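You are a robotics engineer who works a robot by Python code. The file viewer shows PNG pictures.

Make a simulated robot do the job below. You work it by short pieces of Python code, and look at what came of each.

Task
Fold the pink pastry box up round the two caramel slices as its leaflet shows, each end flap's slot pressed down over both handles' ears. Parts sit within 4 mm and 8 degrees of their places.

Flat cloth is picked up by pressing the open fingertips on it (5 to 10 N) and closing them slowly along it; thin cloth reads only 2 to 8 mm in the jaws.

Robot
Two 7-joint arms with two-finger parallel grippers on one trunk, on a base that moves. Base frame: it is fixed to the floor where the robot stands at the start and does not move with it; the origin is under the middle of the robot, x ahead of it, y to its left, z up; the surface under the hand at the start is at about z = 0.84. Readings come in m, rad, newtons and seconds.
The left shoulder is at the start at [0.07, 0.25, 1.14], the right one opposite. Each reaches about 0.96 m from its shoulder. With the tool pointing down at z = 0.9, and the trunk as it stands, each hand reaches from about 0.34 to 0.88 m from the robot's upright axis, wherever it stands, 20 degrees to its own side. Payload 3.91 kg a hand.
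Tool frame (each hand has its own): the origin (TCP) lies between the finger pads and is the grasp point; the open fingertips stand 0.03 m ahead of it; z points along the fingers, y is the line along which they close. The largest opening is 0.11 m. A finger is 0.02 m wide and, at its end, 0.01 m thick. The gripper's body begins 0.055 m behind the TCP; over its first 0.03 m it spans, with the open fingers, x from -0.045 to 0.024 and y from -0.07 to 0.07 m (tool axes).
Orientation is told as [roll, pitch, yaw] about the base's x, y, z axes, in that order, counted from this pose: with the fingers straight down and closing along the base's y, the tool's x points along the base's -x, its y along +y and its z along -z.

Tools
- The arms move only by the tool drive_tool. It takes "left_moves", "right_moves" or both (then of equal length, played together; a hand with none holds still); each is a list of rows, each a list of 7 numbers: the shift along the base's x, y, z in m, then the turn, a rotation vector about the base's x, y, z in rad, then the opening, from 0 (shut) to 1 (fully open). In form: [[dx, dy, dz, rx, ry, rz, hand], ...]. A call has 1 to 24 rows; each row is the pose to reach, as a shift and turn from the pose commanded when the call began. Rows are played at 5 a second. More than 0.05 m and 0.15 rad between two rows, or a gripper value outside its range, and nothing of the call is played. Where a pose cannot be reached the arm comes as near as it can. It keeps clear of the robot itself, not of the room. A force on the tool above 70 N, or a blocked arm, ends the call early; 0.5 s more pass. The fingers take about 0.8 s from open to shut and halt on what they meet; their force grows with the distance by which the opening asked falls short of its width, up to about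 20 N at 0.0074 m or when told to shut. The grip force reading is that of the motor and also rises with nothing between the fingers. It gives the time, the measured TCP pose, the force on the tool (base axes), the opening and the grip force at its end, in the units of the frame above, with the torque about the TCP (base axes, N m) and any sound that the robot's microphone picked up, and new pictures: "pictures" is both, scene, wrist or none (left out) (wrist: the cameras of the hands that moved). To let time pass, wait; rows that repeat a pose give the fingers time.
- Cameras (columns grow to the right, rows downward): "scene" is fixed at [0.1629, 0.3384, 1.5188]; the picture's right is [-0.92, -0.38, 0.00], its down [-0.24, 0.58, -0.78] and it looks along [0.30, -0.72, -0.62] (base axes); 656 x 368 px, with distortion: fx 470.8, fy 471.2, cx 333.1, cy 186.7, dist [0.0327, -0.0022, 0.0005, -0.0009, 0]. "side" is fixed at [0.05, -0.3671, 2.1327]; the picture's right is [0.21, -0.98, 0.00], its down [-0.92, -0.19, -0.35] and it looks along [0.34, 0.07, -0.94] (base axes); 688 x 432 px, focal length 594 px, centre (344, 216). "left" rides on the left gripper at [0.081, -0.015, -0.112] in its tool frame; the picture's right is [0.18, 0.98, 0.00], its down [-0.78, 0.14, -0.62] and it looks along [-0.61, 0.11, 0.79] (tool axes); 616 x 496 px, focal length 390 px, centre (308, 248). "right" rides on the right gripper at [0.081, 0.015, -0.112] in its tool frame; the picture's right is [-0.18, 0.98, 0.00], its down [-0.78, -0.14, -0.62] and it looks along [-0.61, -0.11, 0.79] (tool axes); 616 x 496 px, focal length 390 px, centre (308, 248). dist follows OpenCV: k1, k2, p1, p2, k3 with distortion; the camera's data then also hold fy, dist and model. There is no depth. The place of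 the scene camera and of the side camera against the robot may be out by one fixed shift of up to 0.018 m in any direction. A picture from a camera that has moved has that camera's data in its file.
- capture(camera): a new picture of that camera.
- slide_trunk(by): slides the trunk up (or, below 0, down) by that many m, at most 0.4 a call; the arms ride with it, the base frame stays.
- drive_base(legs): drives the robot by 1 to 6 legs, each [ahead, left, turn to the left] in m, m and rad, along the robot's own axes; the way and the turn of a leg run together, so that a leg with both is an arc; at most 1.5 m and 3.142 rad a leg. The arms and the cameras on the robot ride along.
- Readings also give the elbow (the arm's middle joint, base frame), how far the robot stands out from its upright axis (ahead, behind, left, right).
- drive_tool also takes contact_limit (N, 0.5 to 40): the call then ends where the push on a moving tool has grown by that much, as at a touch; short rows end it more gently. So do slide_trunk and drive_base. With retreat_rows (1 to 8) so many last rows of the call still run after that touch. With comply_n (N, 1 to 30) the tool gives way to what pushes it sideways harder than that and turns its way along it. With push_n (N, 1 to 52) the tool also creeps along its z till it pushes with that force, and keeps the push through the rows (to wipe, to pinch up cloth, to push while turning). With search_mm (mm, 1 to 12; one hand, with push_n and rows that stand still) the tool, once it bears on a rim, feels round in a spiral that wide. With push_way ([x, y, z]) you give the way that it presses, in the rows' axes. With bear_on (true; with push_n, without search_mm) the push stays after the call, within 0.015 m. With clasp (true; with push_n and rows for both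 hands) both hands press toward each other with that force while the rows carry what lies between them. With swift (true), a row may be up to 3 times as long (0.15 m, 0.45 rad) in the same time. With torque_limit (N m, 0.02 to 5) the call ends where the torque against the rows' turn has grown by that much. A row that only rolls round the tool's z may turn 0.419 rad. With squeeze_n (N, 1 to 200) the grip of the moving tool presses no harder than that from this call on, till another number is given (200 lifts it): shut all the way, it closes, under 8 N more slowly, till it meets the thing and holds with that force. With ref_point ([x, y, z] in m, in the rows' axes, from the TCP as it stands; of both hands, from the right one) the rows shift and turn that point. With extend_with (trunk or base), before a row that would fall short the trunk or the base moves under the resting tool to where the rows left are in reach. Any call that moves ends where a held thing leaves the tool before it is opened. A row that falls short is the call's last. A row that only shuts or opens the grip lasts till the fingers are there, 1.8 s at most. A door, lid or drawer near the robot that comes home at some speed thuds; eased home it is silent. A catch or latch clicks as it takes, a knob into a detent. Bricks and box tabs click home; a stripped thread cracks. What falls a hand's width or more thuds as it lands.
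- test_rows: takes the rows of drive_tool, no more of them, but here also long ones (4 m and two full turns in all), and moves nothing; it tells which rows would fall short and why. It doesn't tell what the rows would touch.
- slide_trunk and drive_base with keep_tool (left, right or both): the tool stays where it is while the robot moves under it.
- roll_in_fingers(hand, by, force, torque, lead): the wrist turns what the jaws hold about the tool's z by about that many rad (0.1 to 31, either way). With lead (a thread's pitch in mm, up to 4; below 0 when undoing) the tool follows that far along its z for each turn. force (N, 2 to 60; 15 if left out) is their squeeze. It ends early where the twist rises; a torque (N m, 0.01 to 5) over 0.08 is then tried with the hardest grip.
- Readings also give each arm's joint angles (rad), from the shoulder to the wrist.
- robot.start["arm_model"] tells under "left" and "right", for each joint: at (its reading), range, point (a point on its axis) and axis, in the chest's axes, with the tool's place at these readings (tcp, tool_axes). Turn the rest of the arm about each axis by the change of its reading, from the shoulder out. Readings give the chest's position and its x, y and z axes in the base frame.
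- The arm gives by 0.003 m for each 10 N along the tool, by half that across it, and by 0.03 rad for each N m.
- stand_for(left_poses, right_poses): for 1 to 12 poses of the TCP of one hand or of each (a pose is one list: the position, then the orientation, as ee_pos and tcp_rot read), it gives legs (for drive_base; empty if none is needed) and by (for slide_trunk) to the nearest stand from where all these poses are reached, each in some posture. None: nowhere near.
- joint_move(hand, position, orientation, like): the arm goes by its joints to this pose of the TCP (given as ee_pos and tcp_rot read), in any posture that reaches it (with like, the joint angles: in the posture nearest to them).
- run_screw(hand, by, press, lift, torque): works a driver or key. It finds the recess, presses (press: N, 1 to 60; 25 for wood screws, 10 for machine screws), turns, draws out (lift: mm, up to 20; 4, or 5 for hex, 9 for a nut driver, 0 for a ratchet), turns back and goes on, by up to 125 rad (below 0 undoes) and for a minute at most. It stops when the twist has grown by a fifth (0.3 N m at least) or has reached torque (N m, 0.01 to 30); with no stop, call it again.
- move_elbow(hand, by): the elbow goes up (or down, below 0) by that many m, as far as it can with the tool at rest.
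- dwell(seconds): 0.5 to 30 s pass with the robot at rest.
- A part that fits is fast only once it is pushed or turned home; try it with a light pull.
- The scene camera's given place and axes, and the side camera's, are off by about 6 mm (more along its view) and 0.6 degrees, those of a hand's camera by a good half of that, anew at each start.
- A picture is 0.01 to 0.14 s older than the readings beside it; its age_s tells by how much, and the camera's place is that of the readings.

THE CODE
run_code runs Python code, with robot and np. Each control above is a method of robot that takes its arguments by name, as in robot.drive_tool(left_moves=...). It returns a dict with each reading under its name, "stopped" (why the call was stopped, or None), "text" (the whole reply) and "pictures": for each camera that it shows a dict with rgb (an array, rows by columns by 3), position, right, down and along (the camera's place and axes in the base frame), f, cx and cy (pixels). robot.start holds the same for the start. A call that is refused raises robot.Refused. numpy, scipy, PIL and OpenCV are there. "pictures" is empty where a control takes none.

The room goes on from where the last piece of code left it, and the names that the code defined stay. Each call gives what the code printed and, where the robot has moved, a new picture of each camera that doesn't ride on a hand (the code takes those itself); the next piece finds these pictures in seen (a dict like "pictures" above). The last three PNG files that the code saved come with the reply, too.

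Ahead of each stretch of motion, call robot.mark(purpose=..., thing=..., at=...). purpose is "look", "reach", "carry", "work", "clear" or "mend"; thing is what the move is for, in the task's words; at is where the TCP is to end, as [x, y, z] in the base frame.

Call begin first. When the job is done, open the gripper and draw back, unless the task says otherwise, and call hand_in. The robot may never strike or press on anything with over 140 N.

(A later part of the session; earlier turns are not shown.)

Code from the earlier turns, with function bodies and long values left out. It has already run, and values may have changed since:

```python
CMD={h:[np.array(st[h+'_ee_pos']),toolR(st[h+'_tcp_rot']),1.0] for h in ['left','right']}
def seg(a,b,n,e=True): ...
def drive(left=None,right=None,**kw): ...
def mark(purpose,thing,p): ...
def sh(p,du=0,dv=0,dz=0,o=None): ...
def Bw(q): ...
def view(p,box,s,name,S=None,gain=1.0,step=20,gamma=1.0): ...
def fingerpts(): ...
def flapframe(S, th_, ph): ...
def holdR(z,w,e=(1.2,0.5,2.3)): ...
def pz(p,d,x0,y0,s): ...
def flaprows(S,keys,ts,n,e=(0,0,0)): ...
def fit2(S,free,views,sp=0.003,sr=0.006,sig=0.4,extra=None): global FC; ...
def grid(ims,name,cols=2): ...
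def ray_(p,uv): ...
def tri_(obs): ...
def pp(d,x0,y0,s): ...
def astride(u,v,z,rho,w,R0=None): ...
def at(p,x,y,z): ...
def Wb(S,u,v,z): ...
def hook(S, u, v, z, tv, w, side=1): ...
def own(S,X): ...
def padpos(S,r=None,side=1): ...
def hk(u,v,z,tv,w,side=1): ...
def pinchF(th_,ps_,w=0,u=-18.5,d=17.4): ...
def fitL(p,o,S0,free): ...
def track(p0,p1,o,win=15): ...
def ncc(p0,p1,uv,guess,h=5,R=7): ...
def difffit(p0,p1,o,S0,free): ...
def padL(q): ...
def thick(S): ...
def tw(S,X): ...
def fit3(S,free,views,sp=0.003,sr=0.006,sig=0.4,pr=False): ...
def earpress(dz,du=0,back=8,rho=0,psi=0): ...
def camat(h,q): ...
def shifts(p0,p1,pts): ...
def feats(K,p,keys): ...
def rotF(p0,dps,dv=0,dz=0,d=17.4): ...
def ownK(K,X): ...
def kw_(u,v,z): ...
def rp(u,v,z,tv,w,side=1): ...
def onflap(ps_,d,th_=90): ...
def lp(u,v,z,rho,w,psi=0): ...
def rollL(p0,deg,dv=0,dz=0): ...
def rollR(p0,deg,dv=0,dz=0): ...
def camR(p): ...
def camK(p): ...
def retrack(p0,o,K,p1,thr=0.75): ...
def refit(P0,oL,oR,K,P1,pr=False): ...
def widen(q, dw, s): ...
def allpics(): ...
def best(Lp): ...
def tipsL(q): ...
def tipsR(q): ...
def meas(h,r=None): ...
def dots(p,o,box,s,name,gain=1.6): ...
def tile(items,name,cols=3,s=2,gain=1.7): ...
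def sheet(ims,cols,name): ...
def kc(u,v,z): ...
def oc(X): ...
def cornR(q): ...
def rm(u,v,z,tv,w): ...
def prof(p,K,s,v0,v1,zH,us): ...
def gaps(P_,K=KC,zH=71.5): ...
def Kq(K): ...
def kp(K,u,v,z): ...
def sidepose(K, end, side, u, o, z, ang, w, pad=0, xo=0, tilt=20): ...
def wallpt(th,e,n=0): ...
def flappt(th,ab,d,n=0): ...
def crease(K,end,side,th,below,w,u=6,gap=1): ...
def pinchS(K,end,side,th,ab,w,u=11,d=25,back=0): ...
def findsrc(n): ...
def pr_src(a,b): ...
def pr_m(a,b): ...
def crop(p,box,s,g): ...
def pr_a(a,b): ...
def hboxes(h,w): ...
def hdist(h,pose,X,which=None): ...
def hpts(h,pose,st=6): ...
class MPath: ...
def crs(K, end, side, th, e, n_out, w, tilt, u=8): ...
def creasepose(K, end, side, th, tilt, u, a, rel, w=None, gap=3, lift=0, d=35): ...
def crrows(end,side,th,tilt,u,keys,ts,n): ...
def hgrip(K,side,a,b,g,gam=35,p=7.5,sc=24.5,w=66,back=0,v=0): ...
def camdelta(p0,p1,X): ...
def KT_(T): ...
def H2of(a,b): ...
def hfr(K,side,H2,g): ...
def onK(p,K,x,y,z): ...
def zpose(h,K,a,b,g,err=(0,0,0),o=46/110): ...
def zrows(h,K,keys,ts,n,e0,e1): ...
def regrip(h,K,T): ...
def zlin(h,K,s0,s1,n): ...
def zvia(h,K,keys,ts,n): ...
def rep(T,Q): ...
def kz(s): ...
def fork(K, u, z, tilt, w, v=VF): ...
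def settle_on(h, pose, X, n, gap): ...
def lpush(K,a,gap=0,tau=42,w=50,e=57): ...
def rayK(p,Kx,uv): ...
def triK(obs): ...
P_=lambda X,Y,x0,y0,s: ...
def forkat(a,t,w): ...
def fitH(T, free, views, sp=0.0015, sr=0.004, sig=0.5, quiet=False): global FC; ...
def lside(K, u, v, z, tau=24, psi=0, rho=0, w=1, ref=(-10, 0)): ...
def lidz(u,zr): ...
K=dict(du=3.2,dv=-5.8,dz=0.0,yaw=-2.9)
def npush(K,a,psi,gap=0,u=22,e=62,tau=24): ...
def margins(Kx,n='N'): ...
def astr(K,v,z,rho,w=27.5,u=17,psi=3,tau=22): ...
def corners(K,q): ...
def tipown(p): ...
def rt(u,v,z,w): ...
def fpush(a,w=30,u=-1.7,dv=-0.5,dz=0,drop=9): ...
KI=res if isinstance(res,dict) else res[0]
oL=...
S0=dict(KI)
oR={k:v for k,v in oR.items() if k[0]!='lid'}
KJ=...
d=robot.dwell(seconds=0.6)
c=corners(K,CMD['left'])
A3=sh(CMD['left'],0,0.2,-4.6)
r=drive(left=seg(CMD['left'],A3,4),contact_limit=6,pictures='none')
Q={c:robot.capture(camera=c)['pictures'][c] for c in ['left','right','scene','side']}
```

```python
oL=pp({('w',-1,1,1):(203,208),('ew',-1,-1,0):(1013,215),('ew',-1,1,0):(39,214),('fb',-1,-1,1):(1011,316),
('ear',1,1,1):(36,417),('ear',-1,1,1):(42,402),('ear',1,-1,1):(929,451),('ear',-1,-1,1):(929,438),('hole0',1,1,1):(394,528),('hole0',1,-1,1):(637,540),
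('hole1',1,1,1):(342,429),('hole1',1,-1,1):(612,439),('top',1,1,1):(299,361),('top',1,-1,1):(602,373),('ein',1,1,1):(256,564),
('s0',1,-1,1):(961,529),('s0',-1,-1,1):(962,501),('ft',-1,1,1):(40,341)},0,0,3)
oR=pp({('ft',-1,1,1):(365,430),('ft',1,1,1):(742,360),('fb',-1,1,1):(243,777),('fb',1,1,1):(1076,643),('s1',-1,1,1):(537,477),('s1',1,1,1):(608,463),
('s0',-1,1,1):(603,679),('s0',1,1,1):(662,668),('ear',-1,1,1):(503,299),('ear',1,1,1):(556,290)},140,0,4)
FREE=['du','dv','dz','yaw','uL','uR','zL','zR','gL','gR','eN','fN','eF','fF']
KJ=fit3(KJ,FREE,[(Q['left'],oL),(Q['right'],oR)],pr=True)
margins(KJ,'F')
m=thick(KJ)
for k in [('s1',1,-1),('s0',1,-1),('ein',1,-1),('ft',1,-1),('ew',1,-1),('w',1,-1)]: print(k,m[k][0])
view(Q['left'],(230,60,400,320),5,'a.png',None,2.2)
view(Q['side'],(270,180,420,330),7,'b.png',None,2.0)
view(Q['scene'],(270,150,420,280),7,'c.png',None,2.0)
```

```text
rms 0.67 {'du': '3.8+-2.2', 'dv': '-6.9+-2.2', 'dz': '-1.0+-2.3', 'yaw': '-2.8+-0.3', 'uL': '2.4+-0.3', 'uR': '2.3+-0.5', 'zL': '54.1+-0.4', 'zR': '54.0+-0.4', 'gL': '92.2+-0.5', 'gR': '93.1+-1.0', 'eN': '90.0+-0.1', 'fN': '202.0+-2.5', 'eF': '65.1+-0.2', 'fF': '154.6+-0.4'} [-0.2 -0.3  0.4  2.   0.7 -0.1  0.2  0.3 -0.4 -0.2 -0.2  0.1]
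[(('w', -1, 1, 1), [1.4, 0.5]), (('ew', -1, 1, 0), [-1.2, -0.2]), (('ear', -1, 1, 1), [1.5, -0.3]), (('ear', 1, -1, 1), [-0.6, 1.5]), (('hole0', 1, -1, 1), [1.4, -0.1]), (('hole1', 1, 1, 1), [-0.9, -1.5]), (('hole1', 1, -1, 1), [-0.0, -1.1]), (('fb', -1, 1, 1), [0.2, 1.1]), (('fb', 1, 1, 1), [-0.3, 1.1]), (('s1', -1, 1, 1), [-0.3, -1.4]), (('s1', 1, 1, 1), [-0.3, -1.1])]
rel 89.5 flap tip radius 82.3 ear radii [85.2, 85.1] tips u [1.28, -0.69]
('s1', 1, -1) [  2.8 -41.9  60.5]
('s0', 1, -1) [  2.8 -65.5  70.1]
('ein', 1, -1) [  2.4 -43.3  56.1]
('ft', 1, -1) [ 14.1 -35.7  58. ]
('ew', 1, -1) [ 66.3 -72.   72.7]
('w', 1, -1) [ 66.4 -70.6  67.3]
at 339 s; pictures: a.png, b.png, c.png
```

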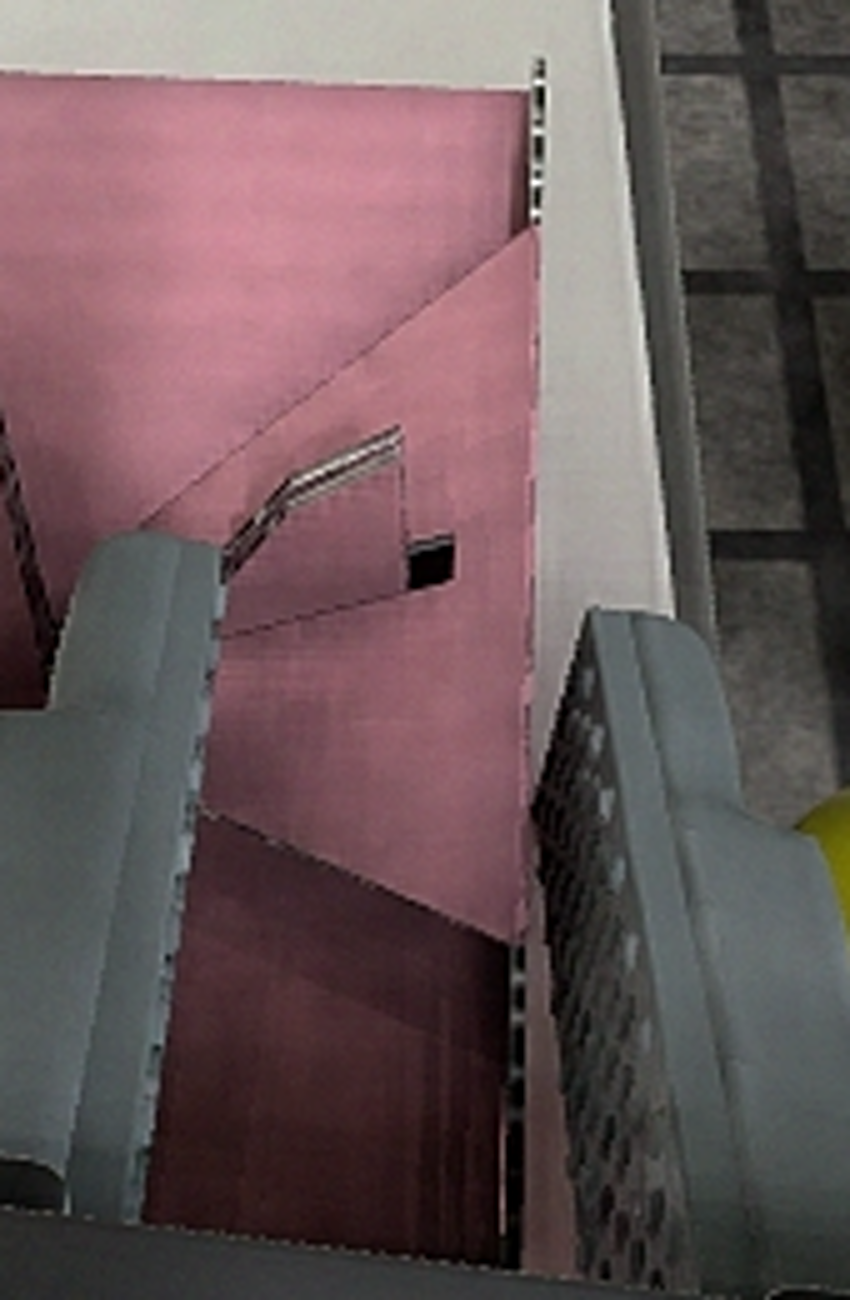

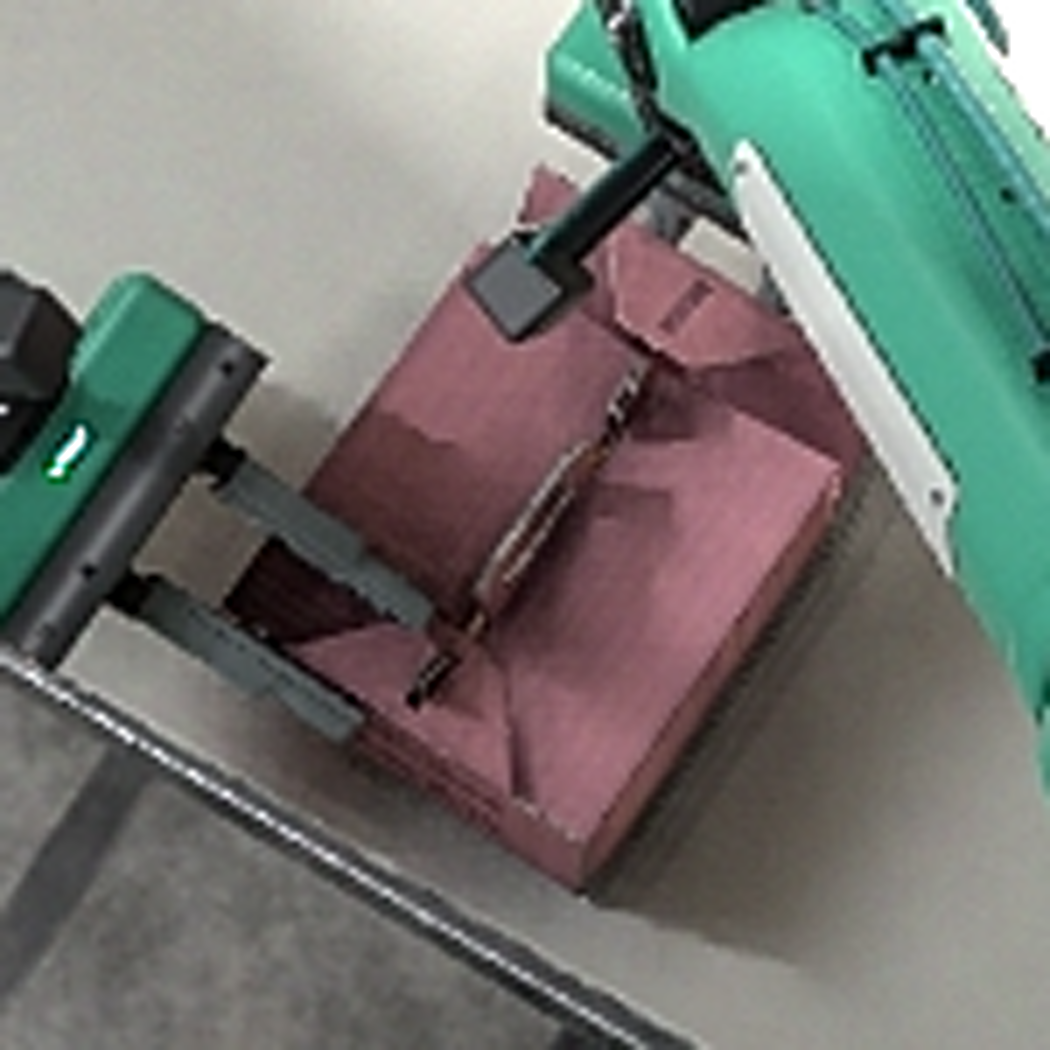

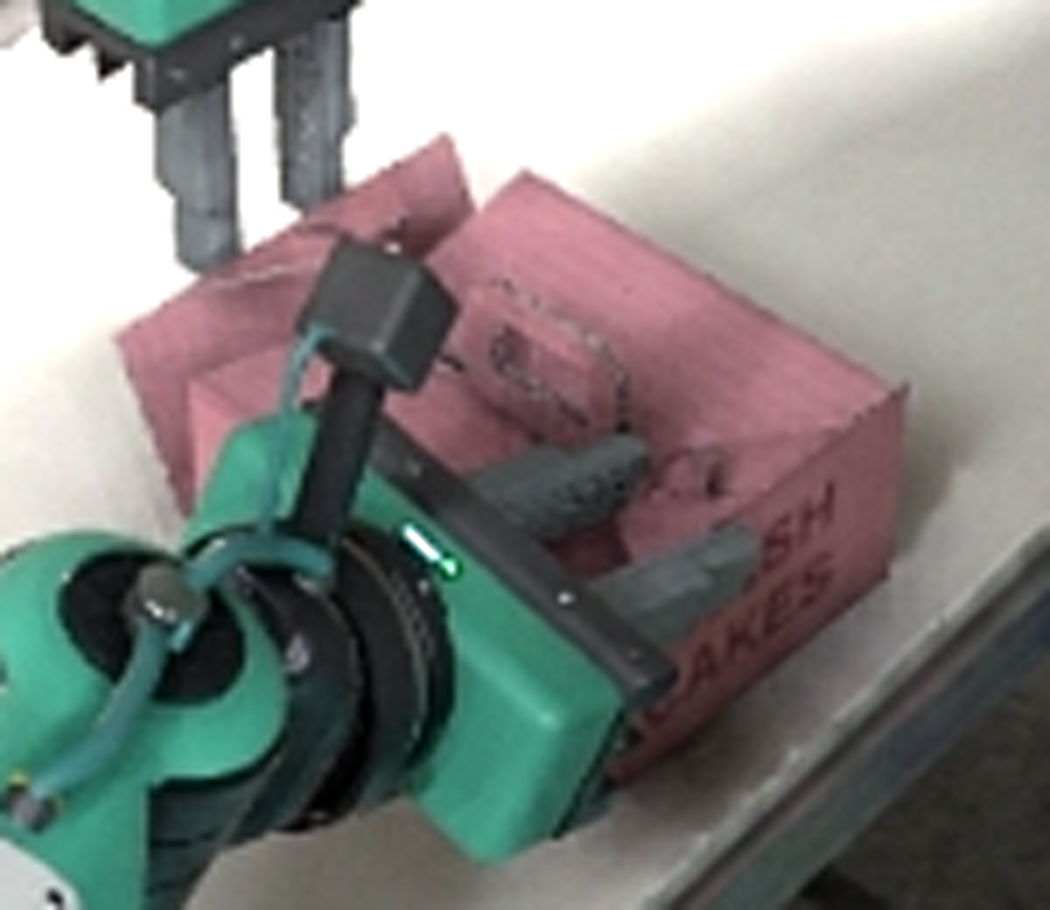

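```python
A4=sh(CMD['left'],0.3,-1.6,-2.5)
mark('work','near end flap: press it down to lower the ears for the far slot',A4[0])
r=drive(left=seg(CMD['left'],A4,5),contact_limit=9,pictures='none')
print(corners(K,meas('left')))
Q={c:robot.capture(camera=c)['pictures'][c] for c in ['left','right','scene','side']}
view(Q['left'],(0,0,440,330),3,'a.png',None,1.9)
view(Q['right'],(140,0,460,320),4,'b.png',None,2.0)
```

```text
t 340.2 stopped: None
left B [ 46.4 -63.9  76.5] z [-0.9  0.  -0.4] y [ 0.1 -1.  -0.2] F [-1.9  2.1  3.9] T [-0.1 -0.1  0. ] w 0.0281 g 1.3 q [ 1.4  0.9 -1.7  2.  -0.7  0.4 -1.4]
  > left joints allow a turn about the tool's z of: [1.92, -5.76]
   left err [0.5 2.3 0.8] [0. 0. 0.]
[array([ 15.6, -43.3,  59.7]), array([ 15.9, -71.1,  55.1])]
at 340 s; pictures: scene, side, a.png, b.png
```

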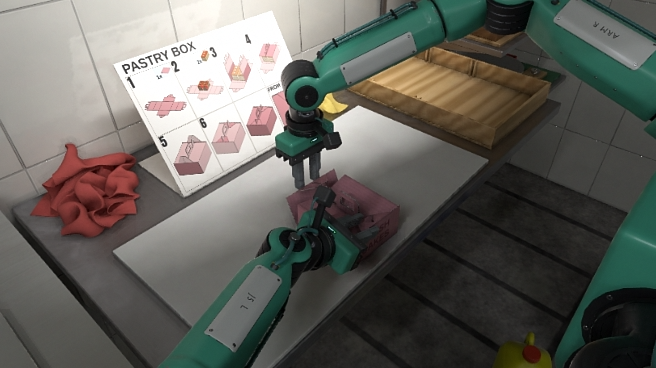

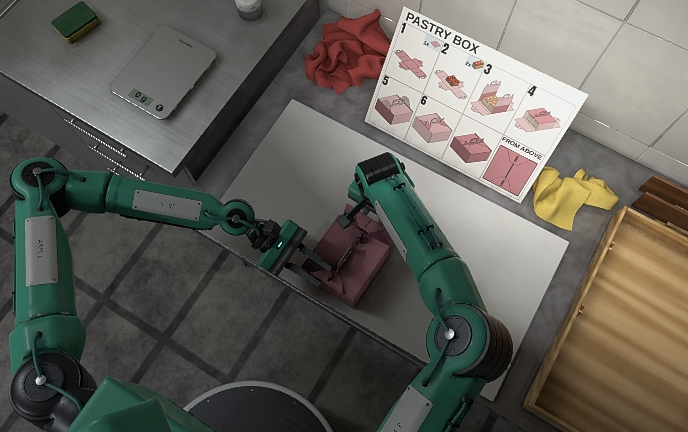

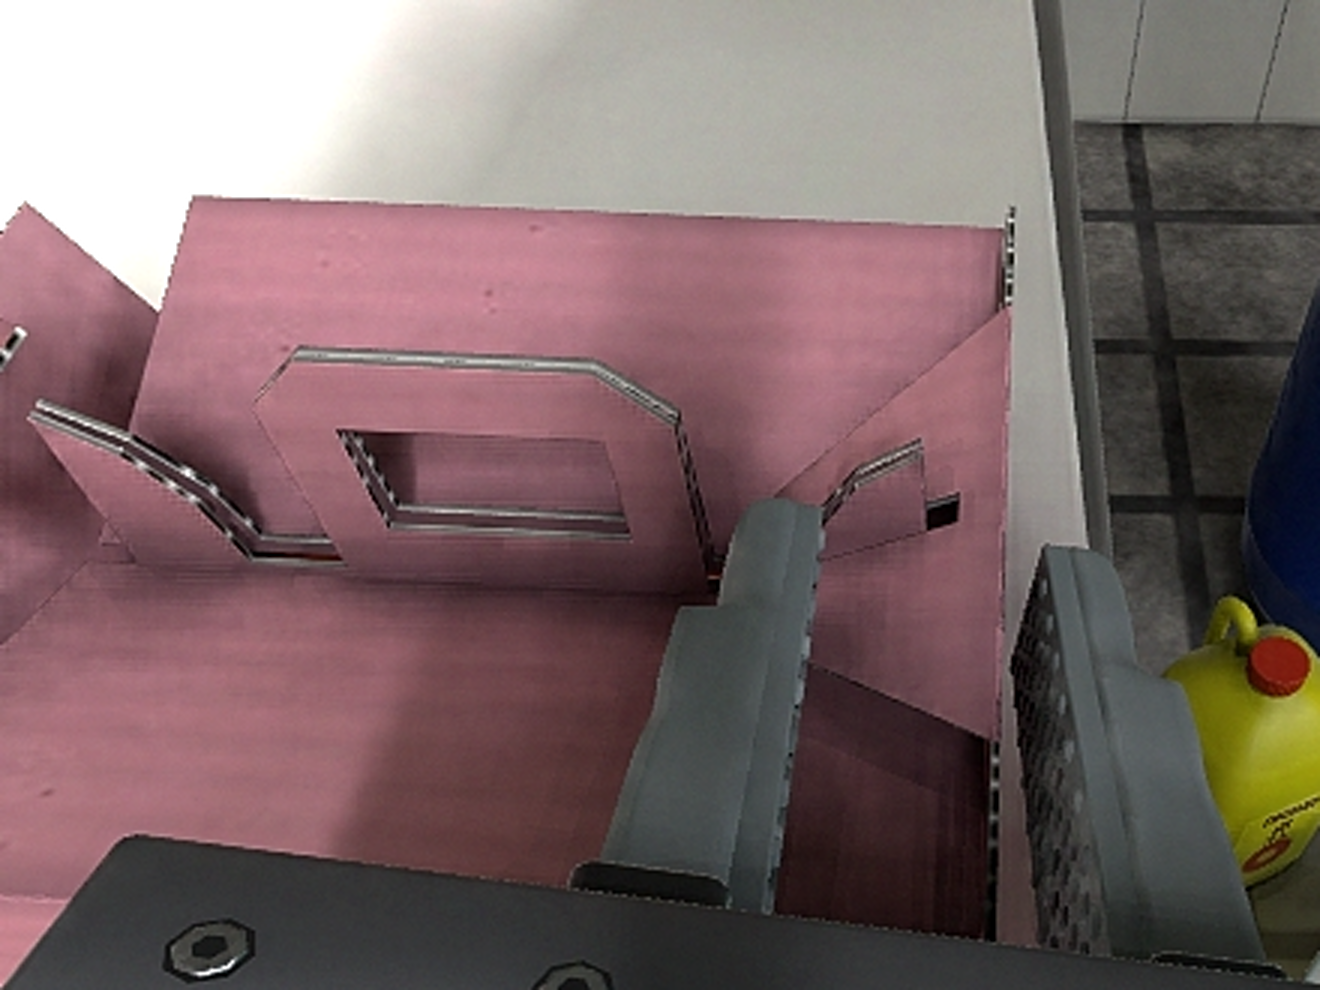

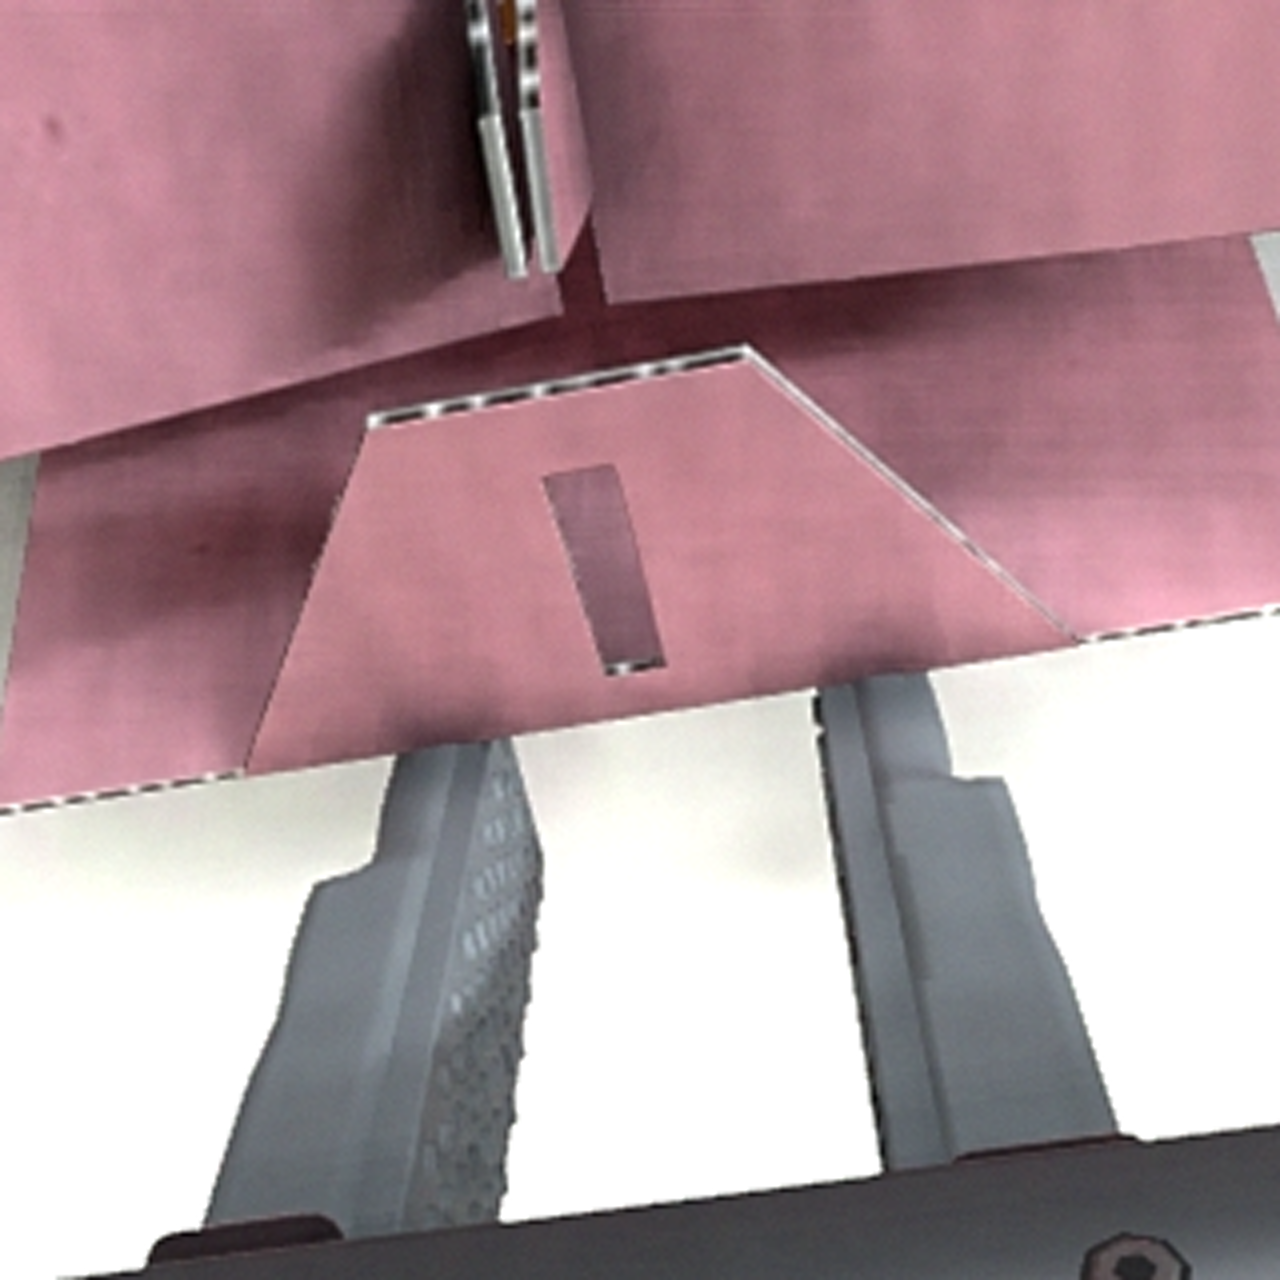

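```python
oL=pp({('w',-1,1,1):(192,196),('ew',-1,-1,0):(1011,207),('ew',-1,1,0):(24,203),('fb',-1,-1,1):(1007,308),
('ear',1,1,1):(28,417),('ear',-1,1,1):(37,401),('ear',1,-1,1):(921,452),('ear',-1,-1,1):(920,439),('hole0',1,1,1):(387,528),('hole0',1,-1,1):(631,540),
('hole1',1,1,1):(336,428),('hole1',1,-1,1):(604,440),('top',1,1,1):(293,362),('top',1,-1,1):(595,374),('ein',1,1,1):(247,565),
('s0',1,-1,1):(958,522),('s0',-1,-1,1):(958,494),('ft',-1,1,1):(20,327)},0,0,3)
oR=pp({('ft',-1,1,1):(371,429),('ft',1,1,1):(747,360),('fb',-1,1,1):(246,775),('fb',1,1,1):(1080,643),('s1',-1,1,1):(542,477),('s1',1,1,1):(613,463),
('s0',-1,1,1):(607,677),('s0',1,1,1):(666,667),('ear',-1,1,1):(508,279),('ear',1,1,1):(559,271)},140,0,4)
KJ=fit3(KJ,FREE,[(Q['left'],oL),(Q['right'],oR)],pr=True)
margins(KJ,'F')
m=thick(KJ)
for k in [('s1',1,-1),('s0',1,-1),('ein',1,-1),('ft',1,-1),('ft',1,1),('ear',1,1),('ear',-1,1),('s1',1,1)]: print(k,m[k][0])
view(Q['left'],(230,60,400,320),5,'a.png',None,2.2)
view(Q['left'],(0,50,130,220),7,'b.png',None,2.0)
view(Q['right'],(220,20,340,180),8,'c.png',None,2.0)
```

```text
rms 0.69 {'du': '3.4+-2.2', 'dv': '-6.8+-2.2', 'dz': '-0.8+-2.3', 'yaw': '-2.9+-0.3', 'uL': '2.5+-0.3', 'uR': '3.0+-0.5', 'zL': '51.8+-0.4', 'zR': '51.8+-0.4', 'gL': '92.4+-0.5', 'gR': '94.2+-0.9', 'eN': '89.5+-0.1', 'fN': '204.6+-2.4', 'eF': '64.6+-0.2', 'fF': '154.2+-0.4'} [-0.4 -0.   0.4  1.6  0.9 -0.2  0.4  0.  -0.4 -0.3  0.   0.1]
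[(('w', -1, 1, 1), [1.2, 0.5]), (('ew', -1, 1, 0), [-1.5, -0.1]), (('ear', -1, 1, 1), [1.0, -0.3]), (('ear', 1, -1, 1), [-0.8, 1.8]), (('hole1', 1, 1, 1), [-1.2, -1.1]), (('hole1', 1, -1, 1), [0.1, -1.1]), (('ein', 1, 1, 1), [1.3, 0.0]), (('ft', -1, 1, 1), [-1.0, 0.6]), (('fb', -1, 1, 1), [0.2, 1.0]), (('s1', -1, 1, 1), [-0.4, -1.6]), (('s1', 1, 1, 1), [-0.4, -1.2])]
rel 89.5 flap tip radius 82.2 ear radii [82.9, 82.9] tips u [1.2, -0.79]
('s1', 1, -1) [  2.8 -43.   59.2]
('s0', 1, -1) [  2.8 -66.2  69.8]
('ein', 1, -1) [  2.4 -43.3  53.8]
('ft', 1, -1) [ 14.1 -36.9  56.4]
('ft', 1, 1) [14.1 67.9 82.8]
('ear', 1, 1) [ 1.2 60.3 82.1]
('ear', -1, 1) [-0.8 60.3 82. ]
('s1', 1, 1) [ 2.8 73.9 79.8]
at 340 s; pictures: a.png, b.png, c.png
```

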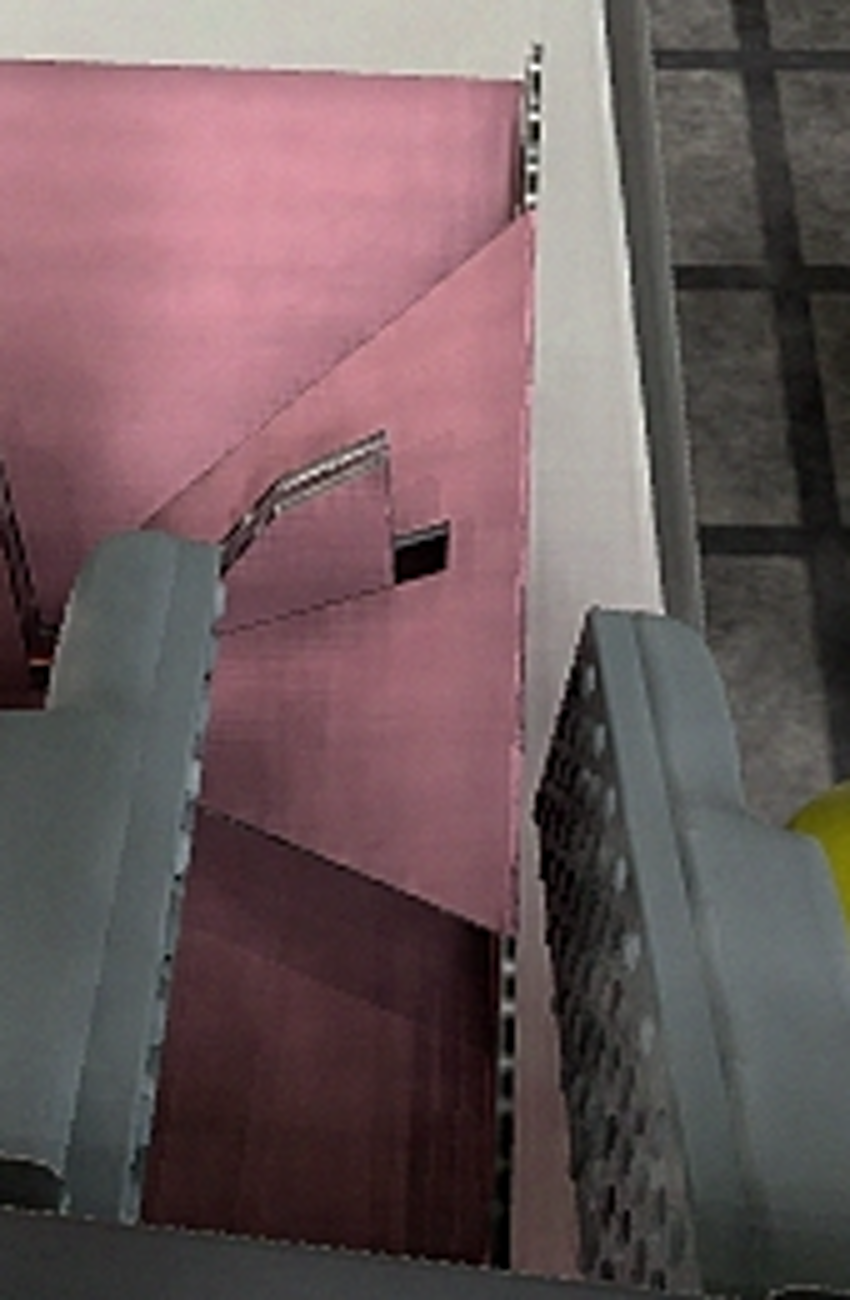

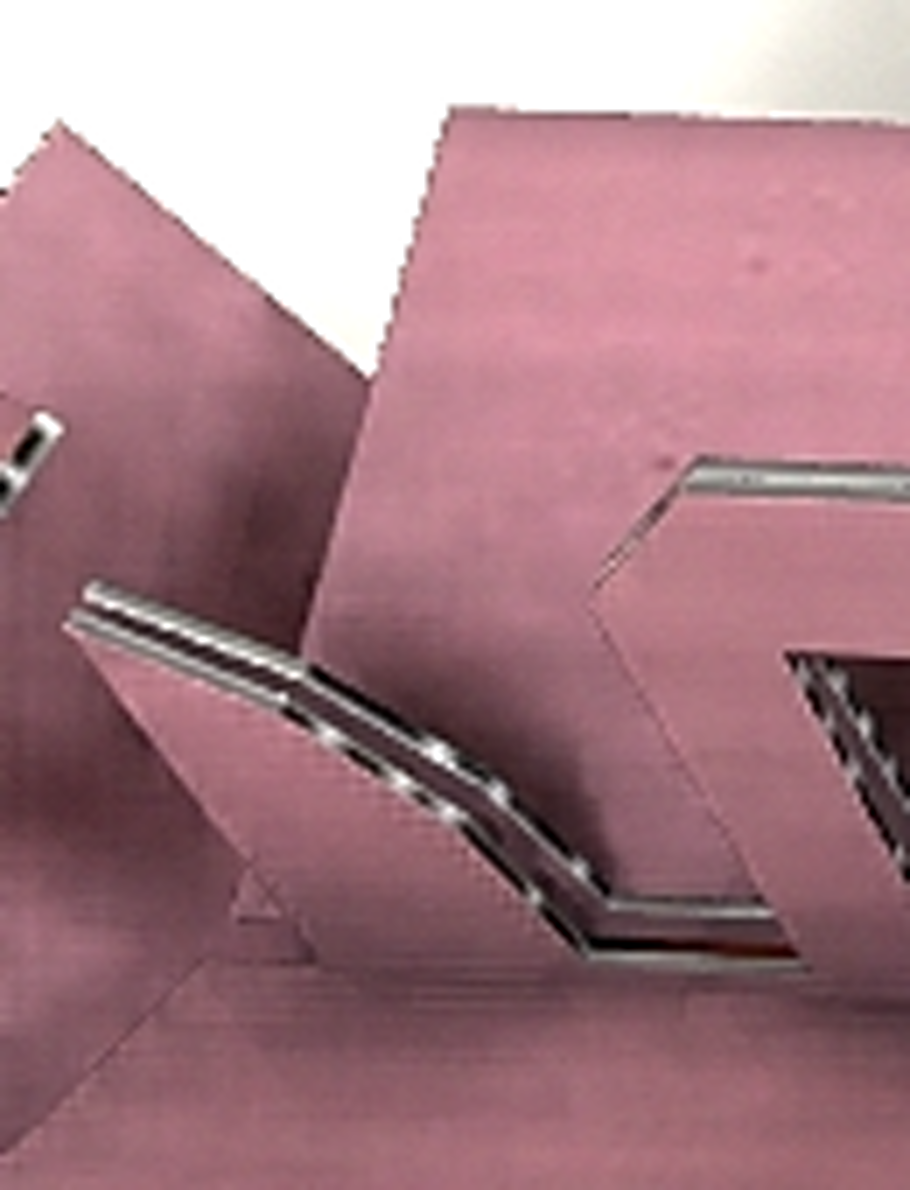

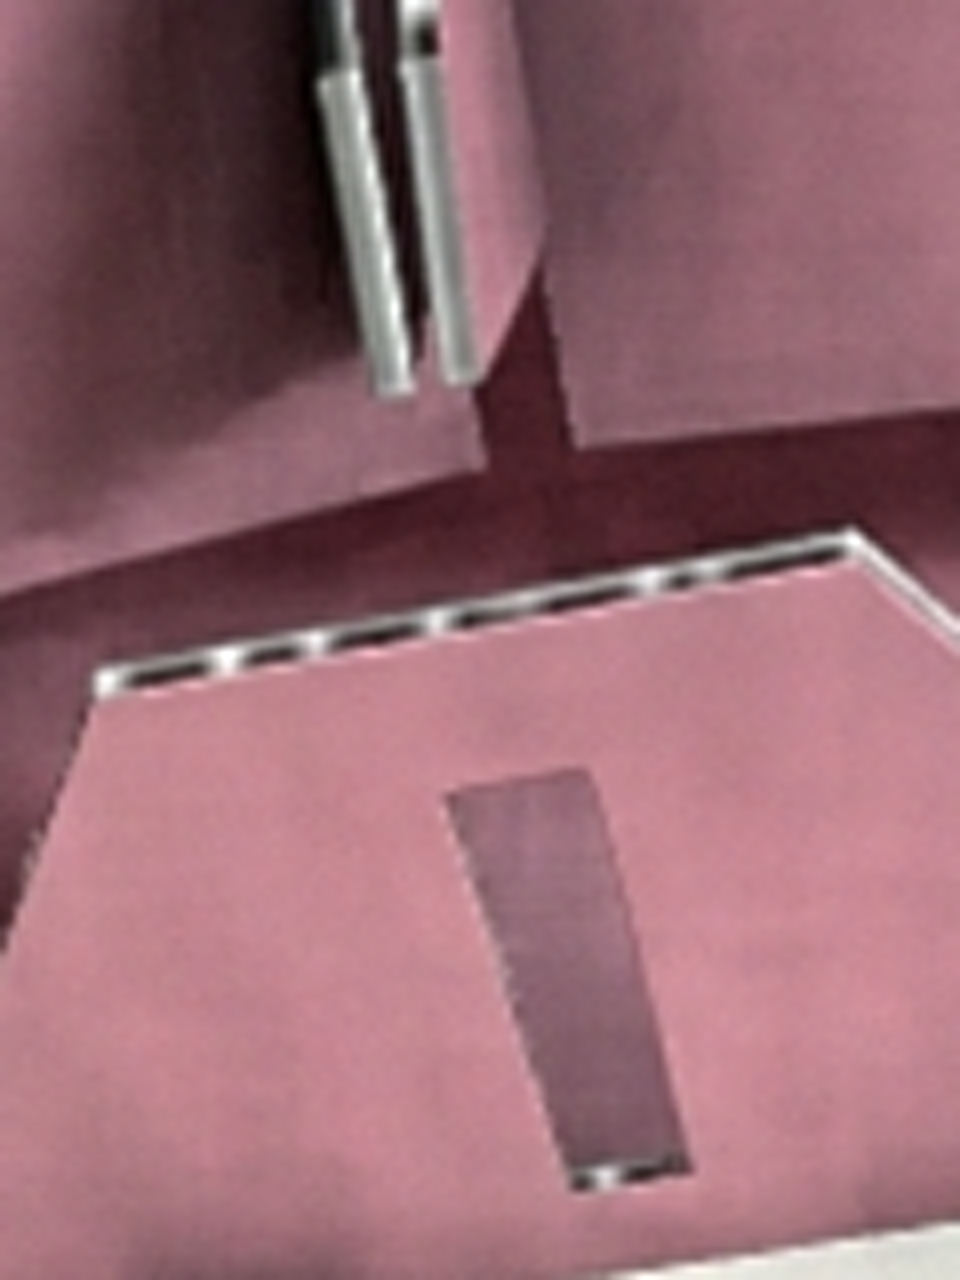

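```python
A5=sh(CMD['left'],0,-0.3,-1.8)
mark('work','near end flap: press it down to lower the ears for the far slot',A5[0])
r=drive(left=seg(CMD['left'],A5,4),contact_limit=8,pictures='none')
print(corners(K,meas('left')))
Q={c:robot.capture(camera=c)['pictures'][c] for c in ['left','right','scene','side']}
view(Q['left'],(0,0,440,330),3,'a.png',None,1.9)
view(Q['right'],(140,0,460,320),4,'b.png',None,2.0)
```

```text
t 341.2 stopped: None
left B [ 46.5 -64.3  76. ] z [-0.9  0.  -0.4] y [ 0.1 -1.  -0.2] F [-2.   1.8  4.2] T [-0.1 -0.1  0. ] w 0.0281 g 1.5 q [ 1.4  0.9 -1.7  2.  -0.7  0.4 -1.4]
  > left joints allow a turn about the tool's z of: [1.92, -5.76]
   left err [0.6 2.2 2.1] [0. 0. 0.]
[array([ 15.7, -43.7,  59.2]), array([ 16. , -71.4,  54.6])]
at 341 s; pictures: scene, side, a.png, b.png
```

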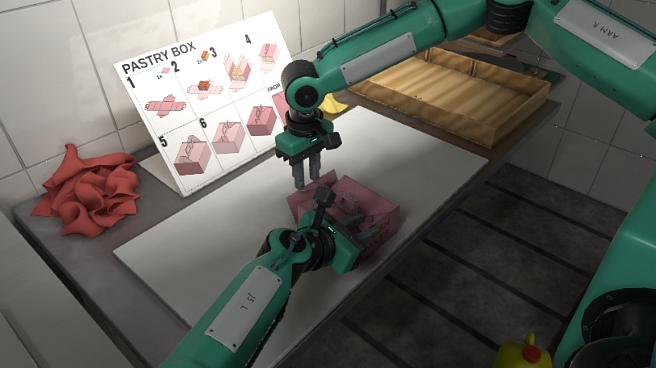

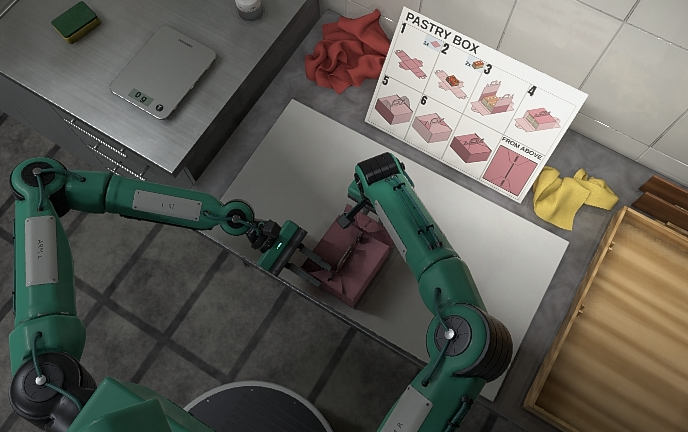

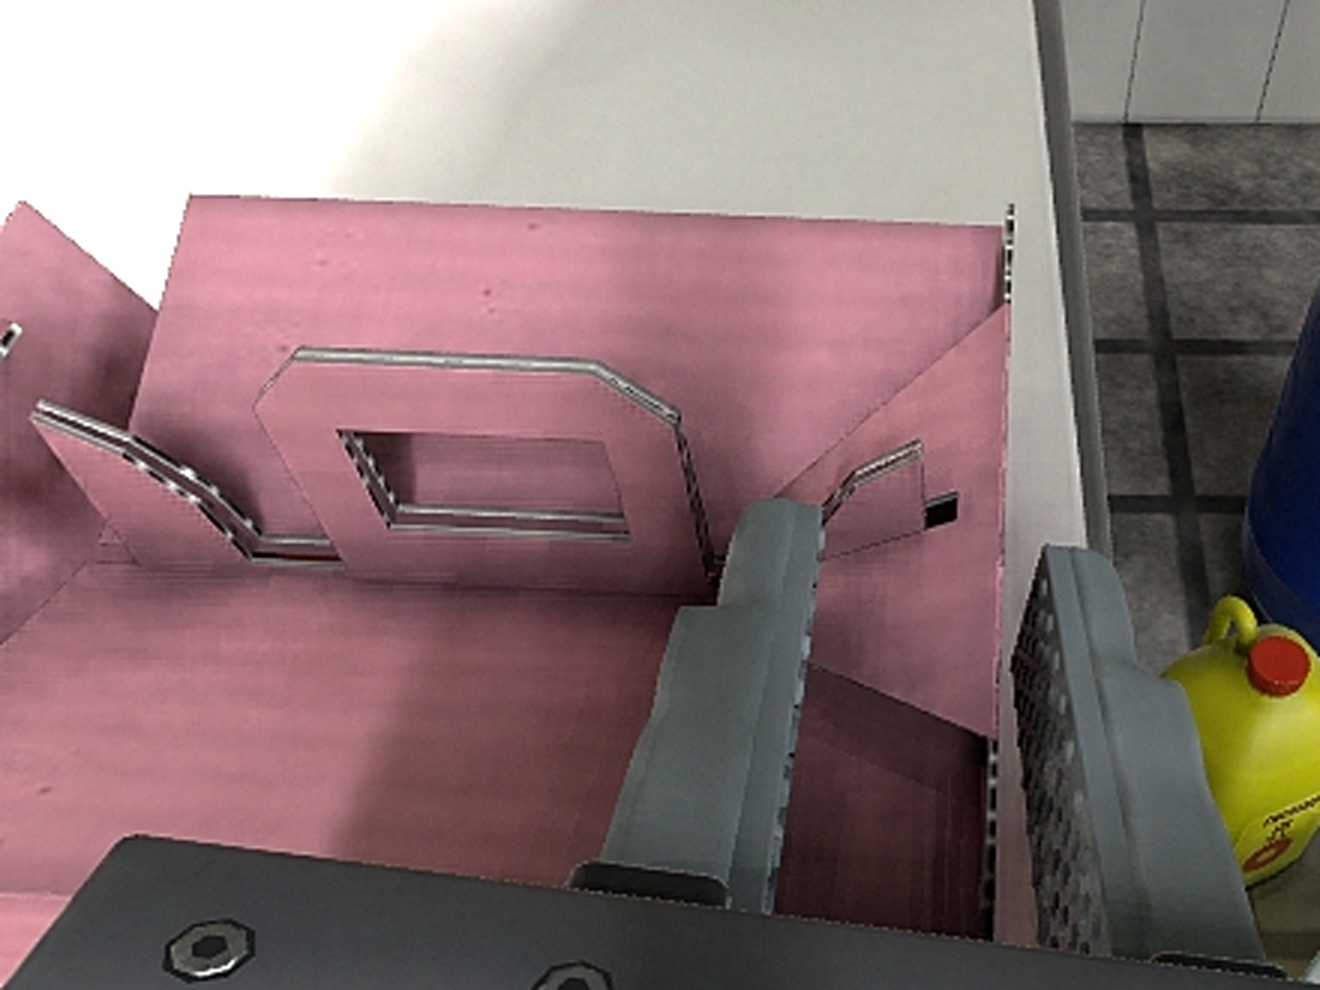

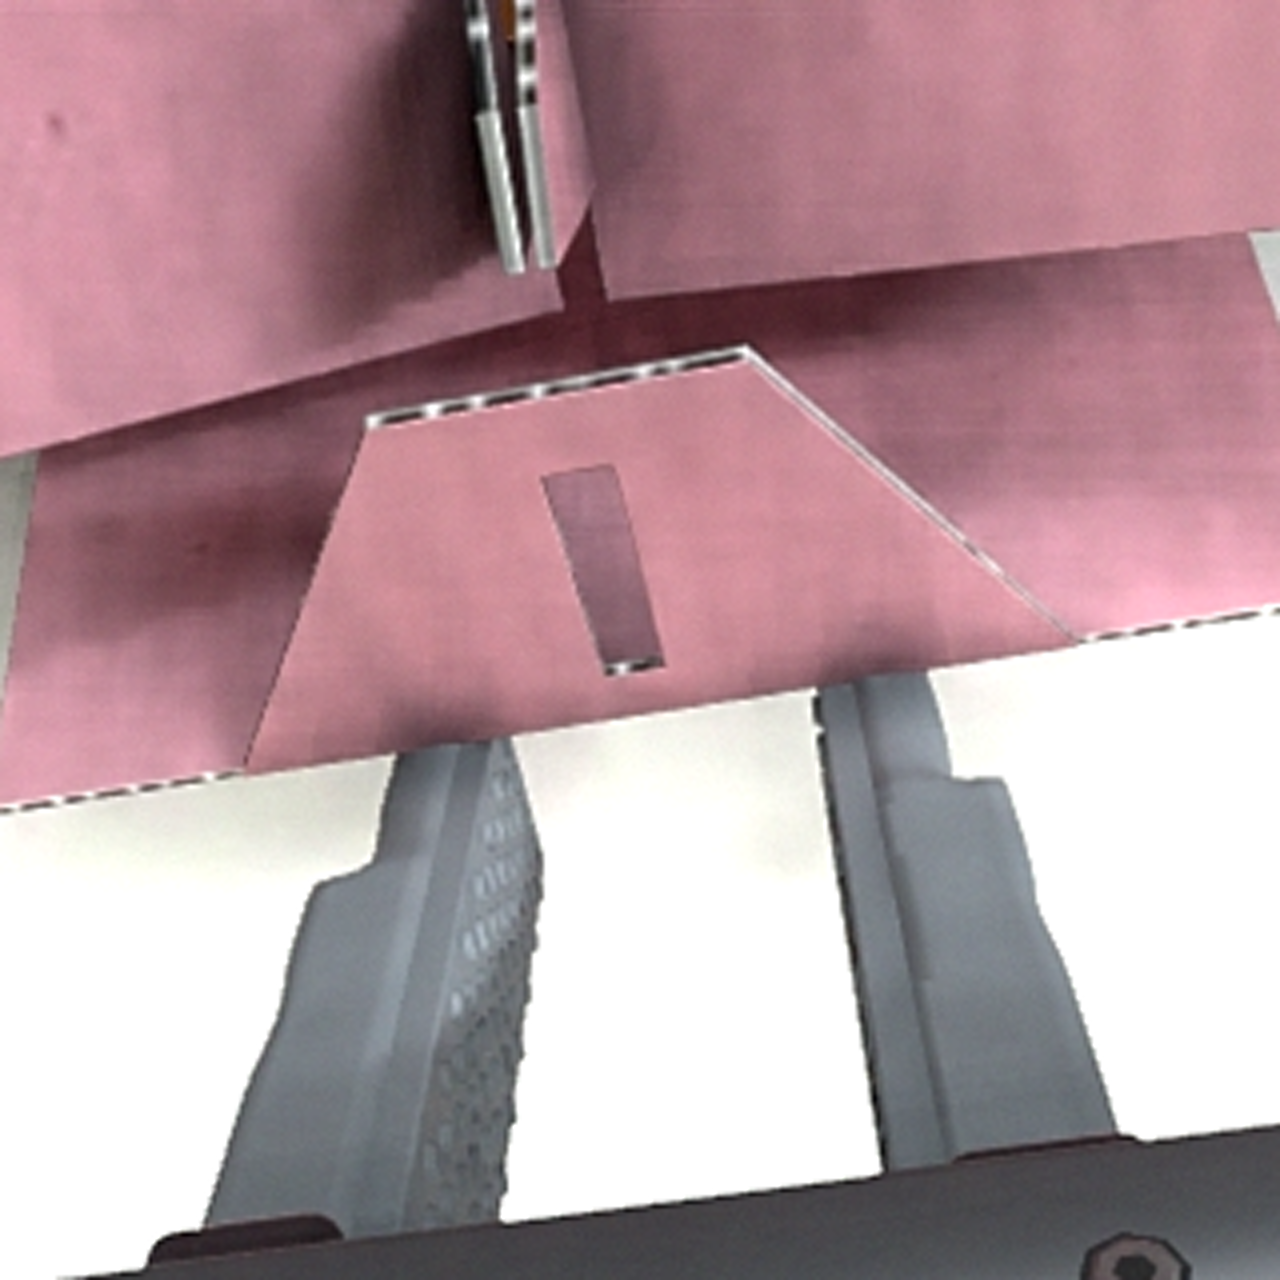

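```python
A6=sh(CMD['left'],0,0,-1.6)
mark('work','near end flap: press it down to lower the ears for the far slot',A6[0])
r=drive(left=seg(CMD['left'],A6,3),contact_limit=7,pictures='none')
print(corners(K,meas('left')))
Q={c:robot.capture(camera=c)['pictures'][c] for c in ['left','right','scene','side']}
view(Q['left'],(0,0,440,330),3,'a.png',None,1.9)
view(Q['right'],(140,0,460,320),4,'b.png',None,2.0)
```

```text
t 342.2 stopped: None
left B [ 46.7 -66.2  75.2] z [-0.9  0.  -0.4] y [ 0.1 -1.  -0.2] F [-0.7  0.2  7.6] T [-0.1 -0.2  0. ] w 0.028 g 0.8 q [ 1.4  0.9 -1.7  2.  -0.7  0.4 -1.5]
  > left joints allow a turn about the tool's z of: [1.92, -5.76]
   left err [0.8 0.2 2.9] [ 0. -0.  0.]
[array([ 15.8, -45.7,  58.5]), array([ 16.1, -73.3,  53.8])]
at 342 s; pictures: scene, side, a.png, b.png
```

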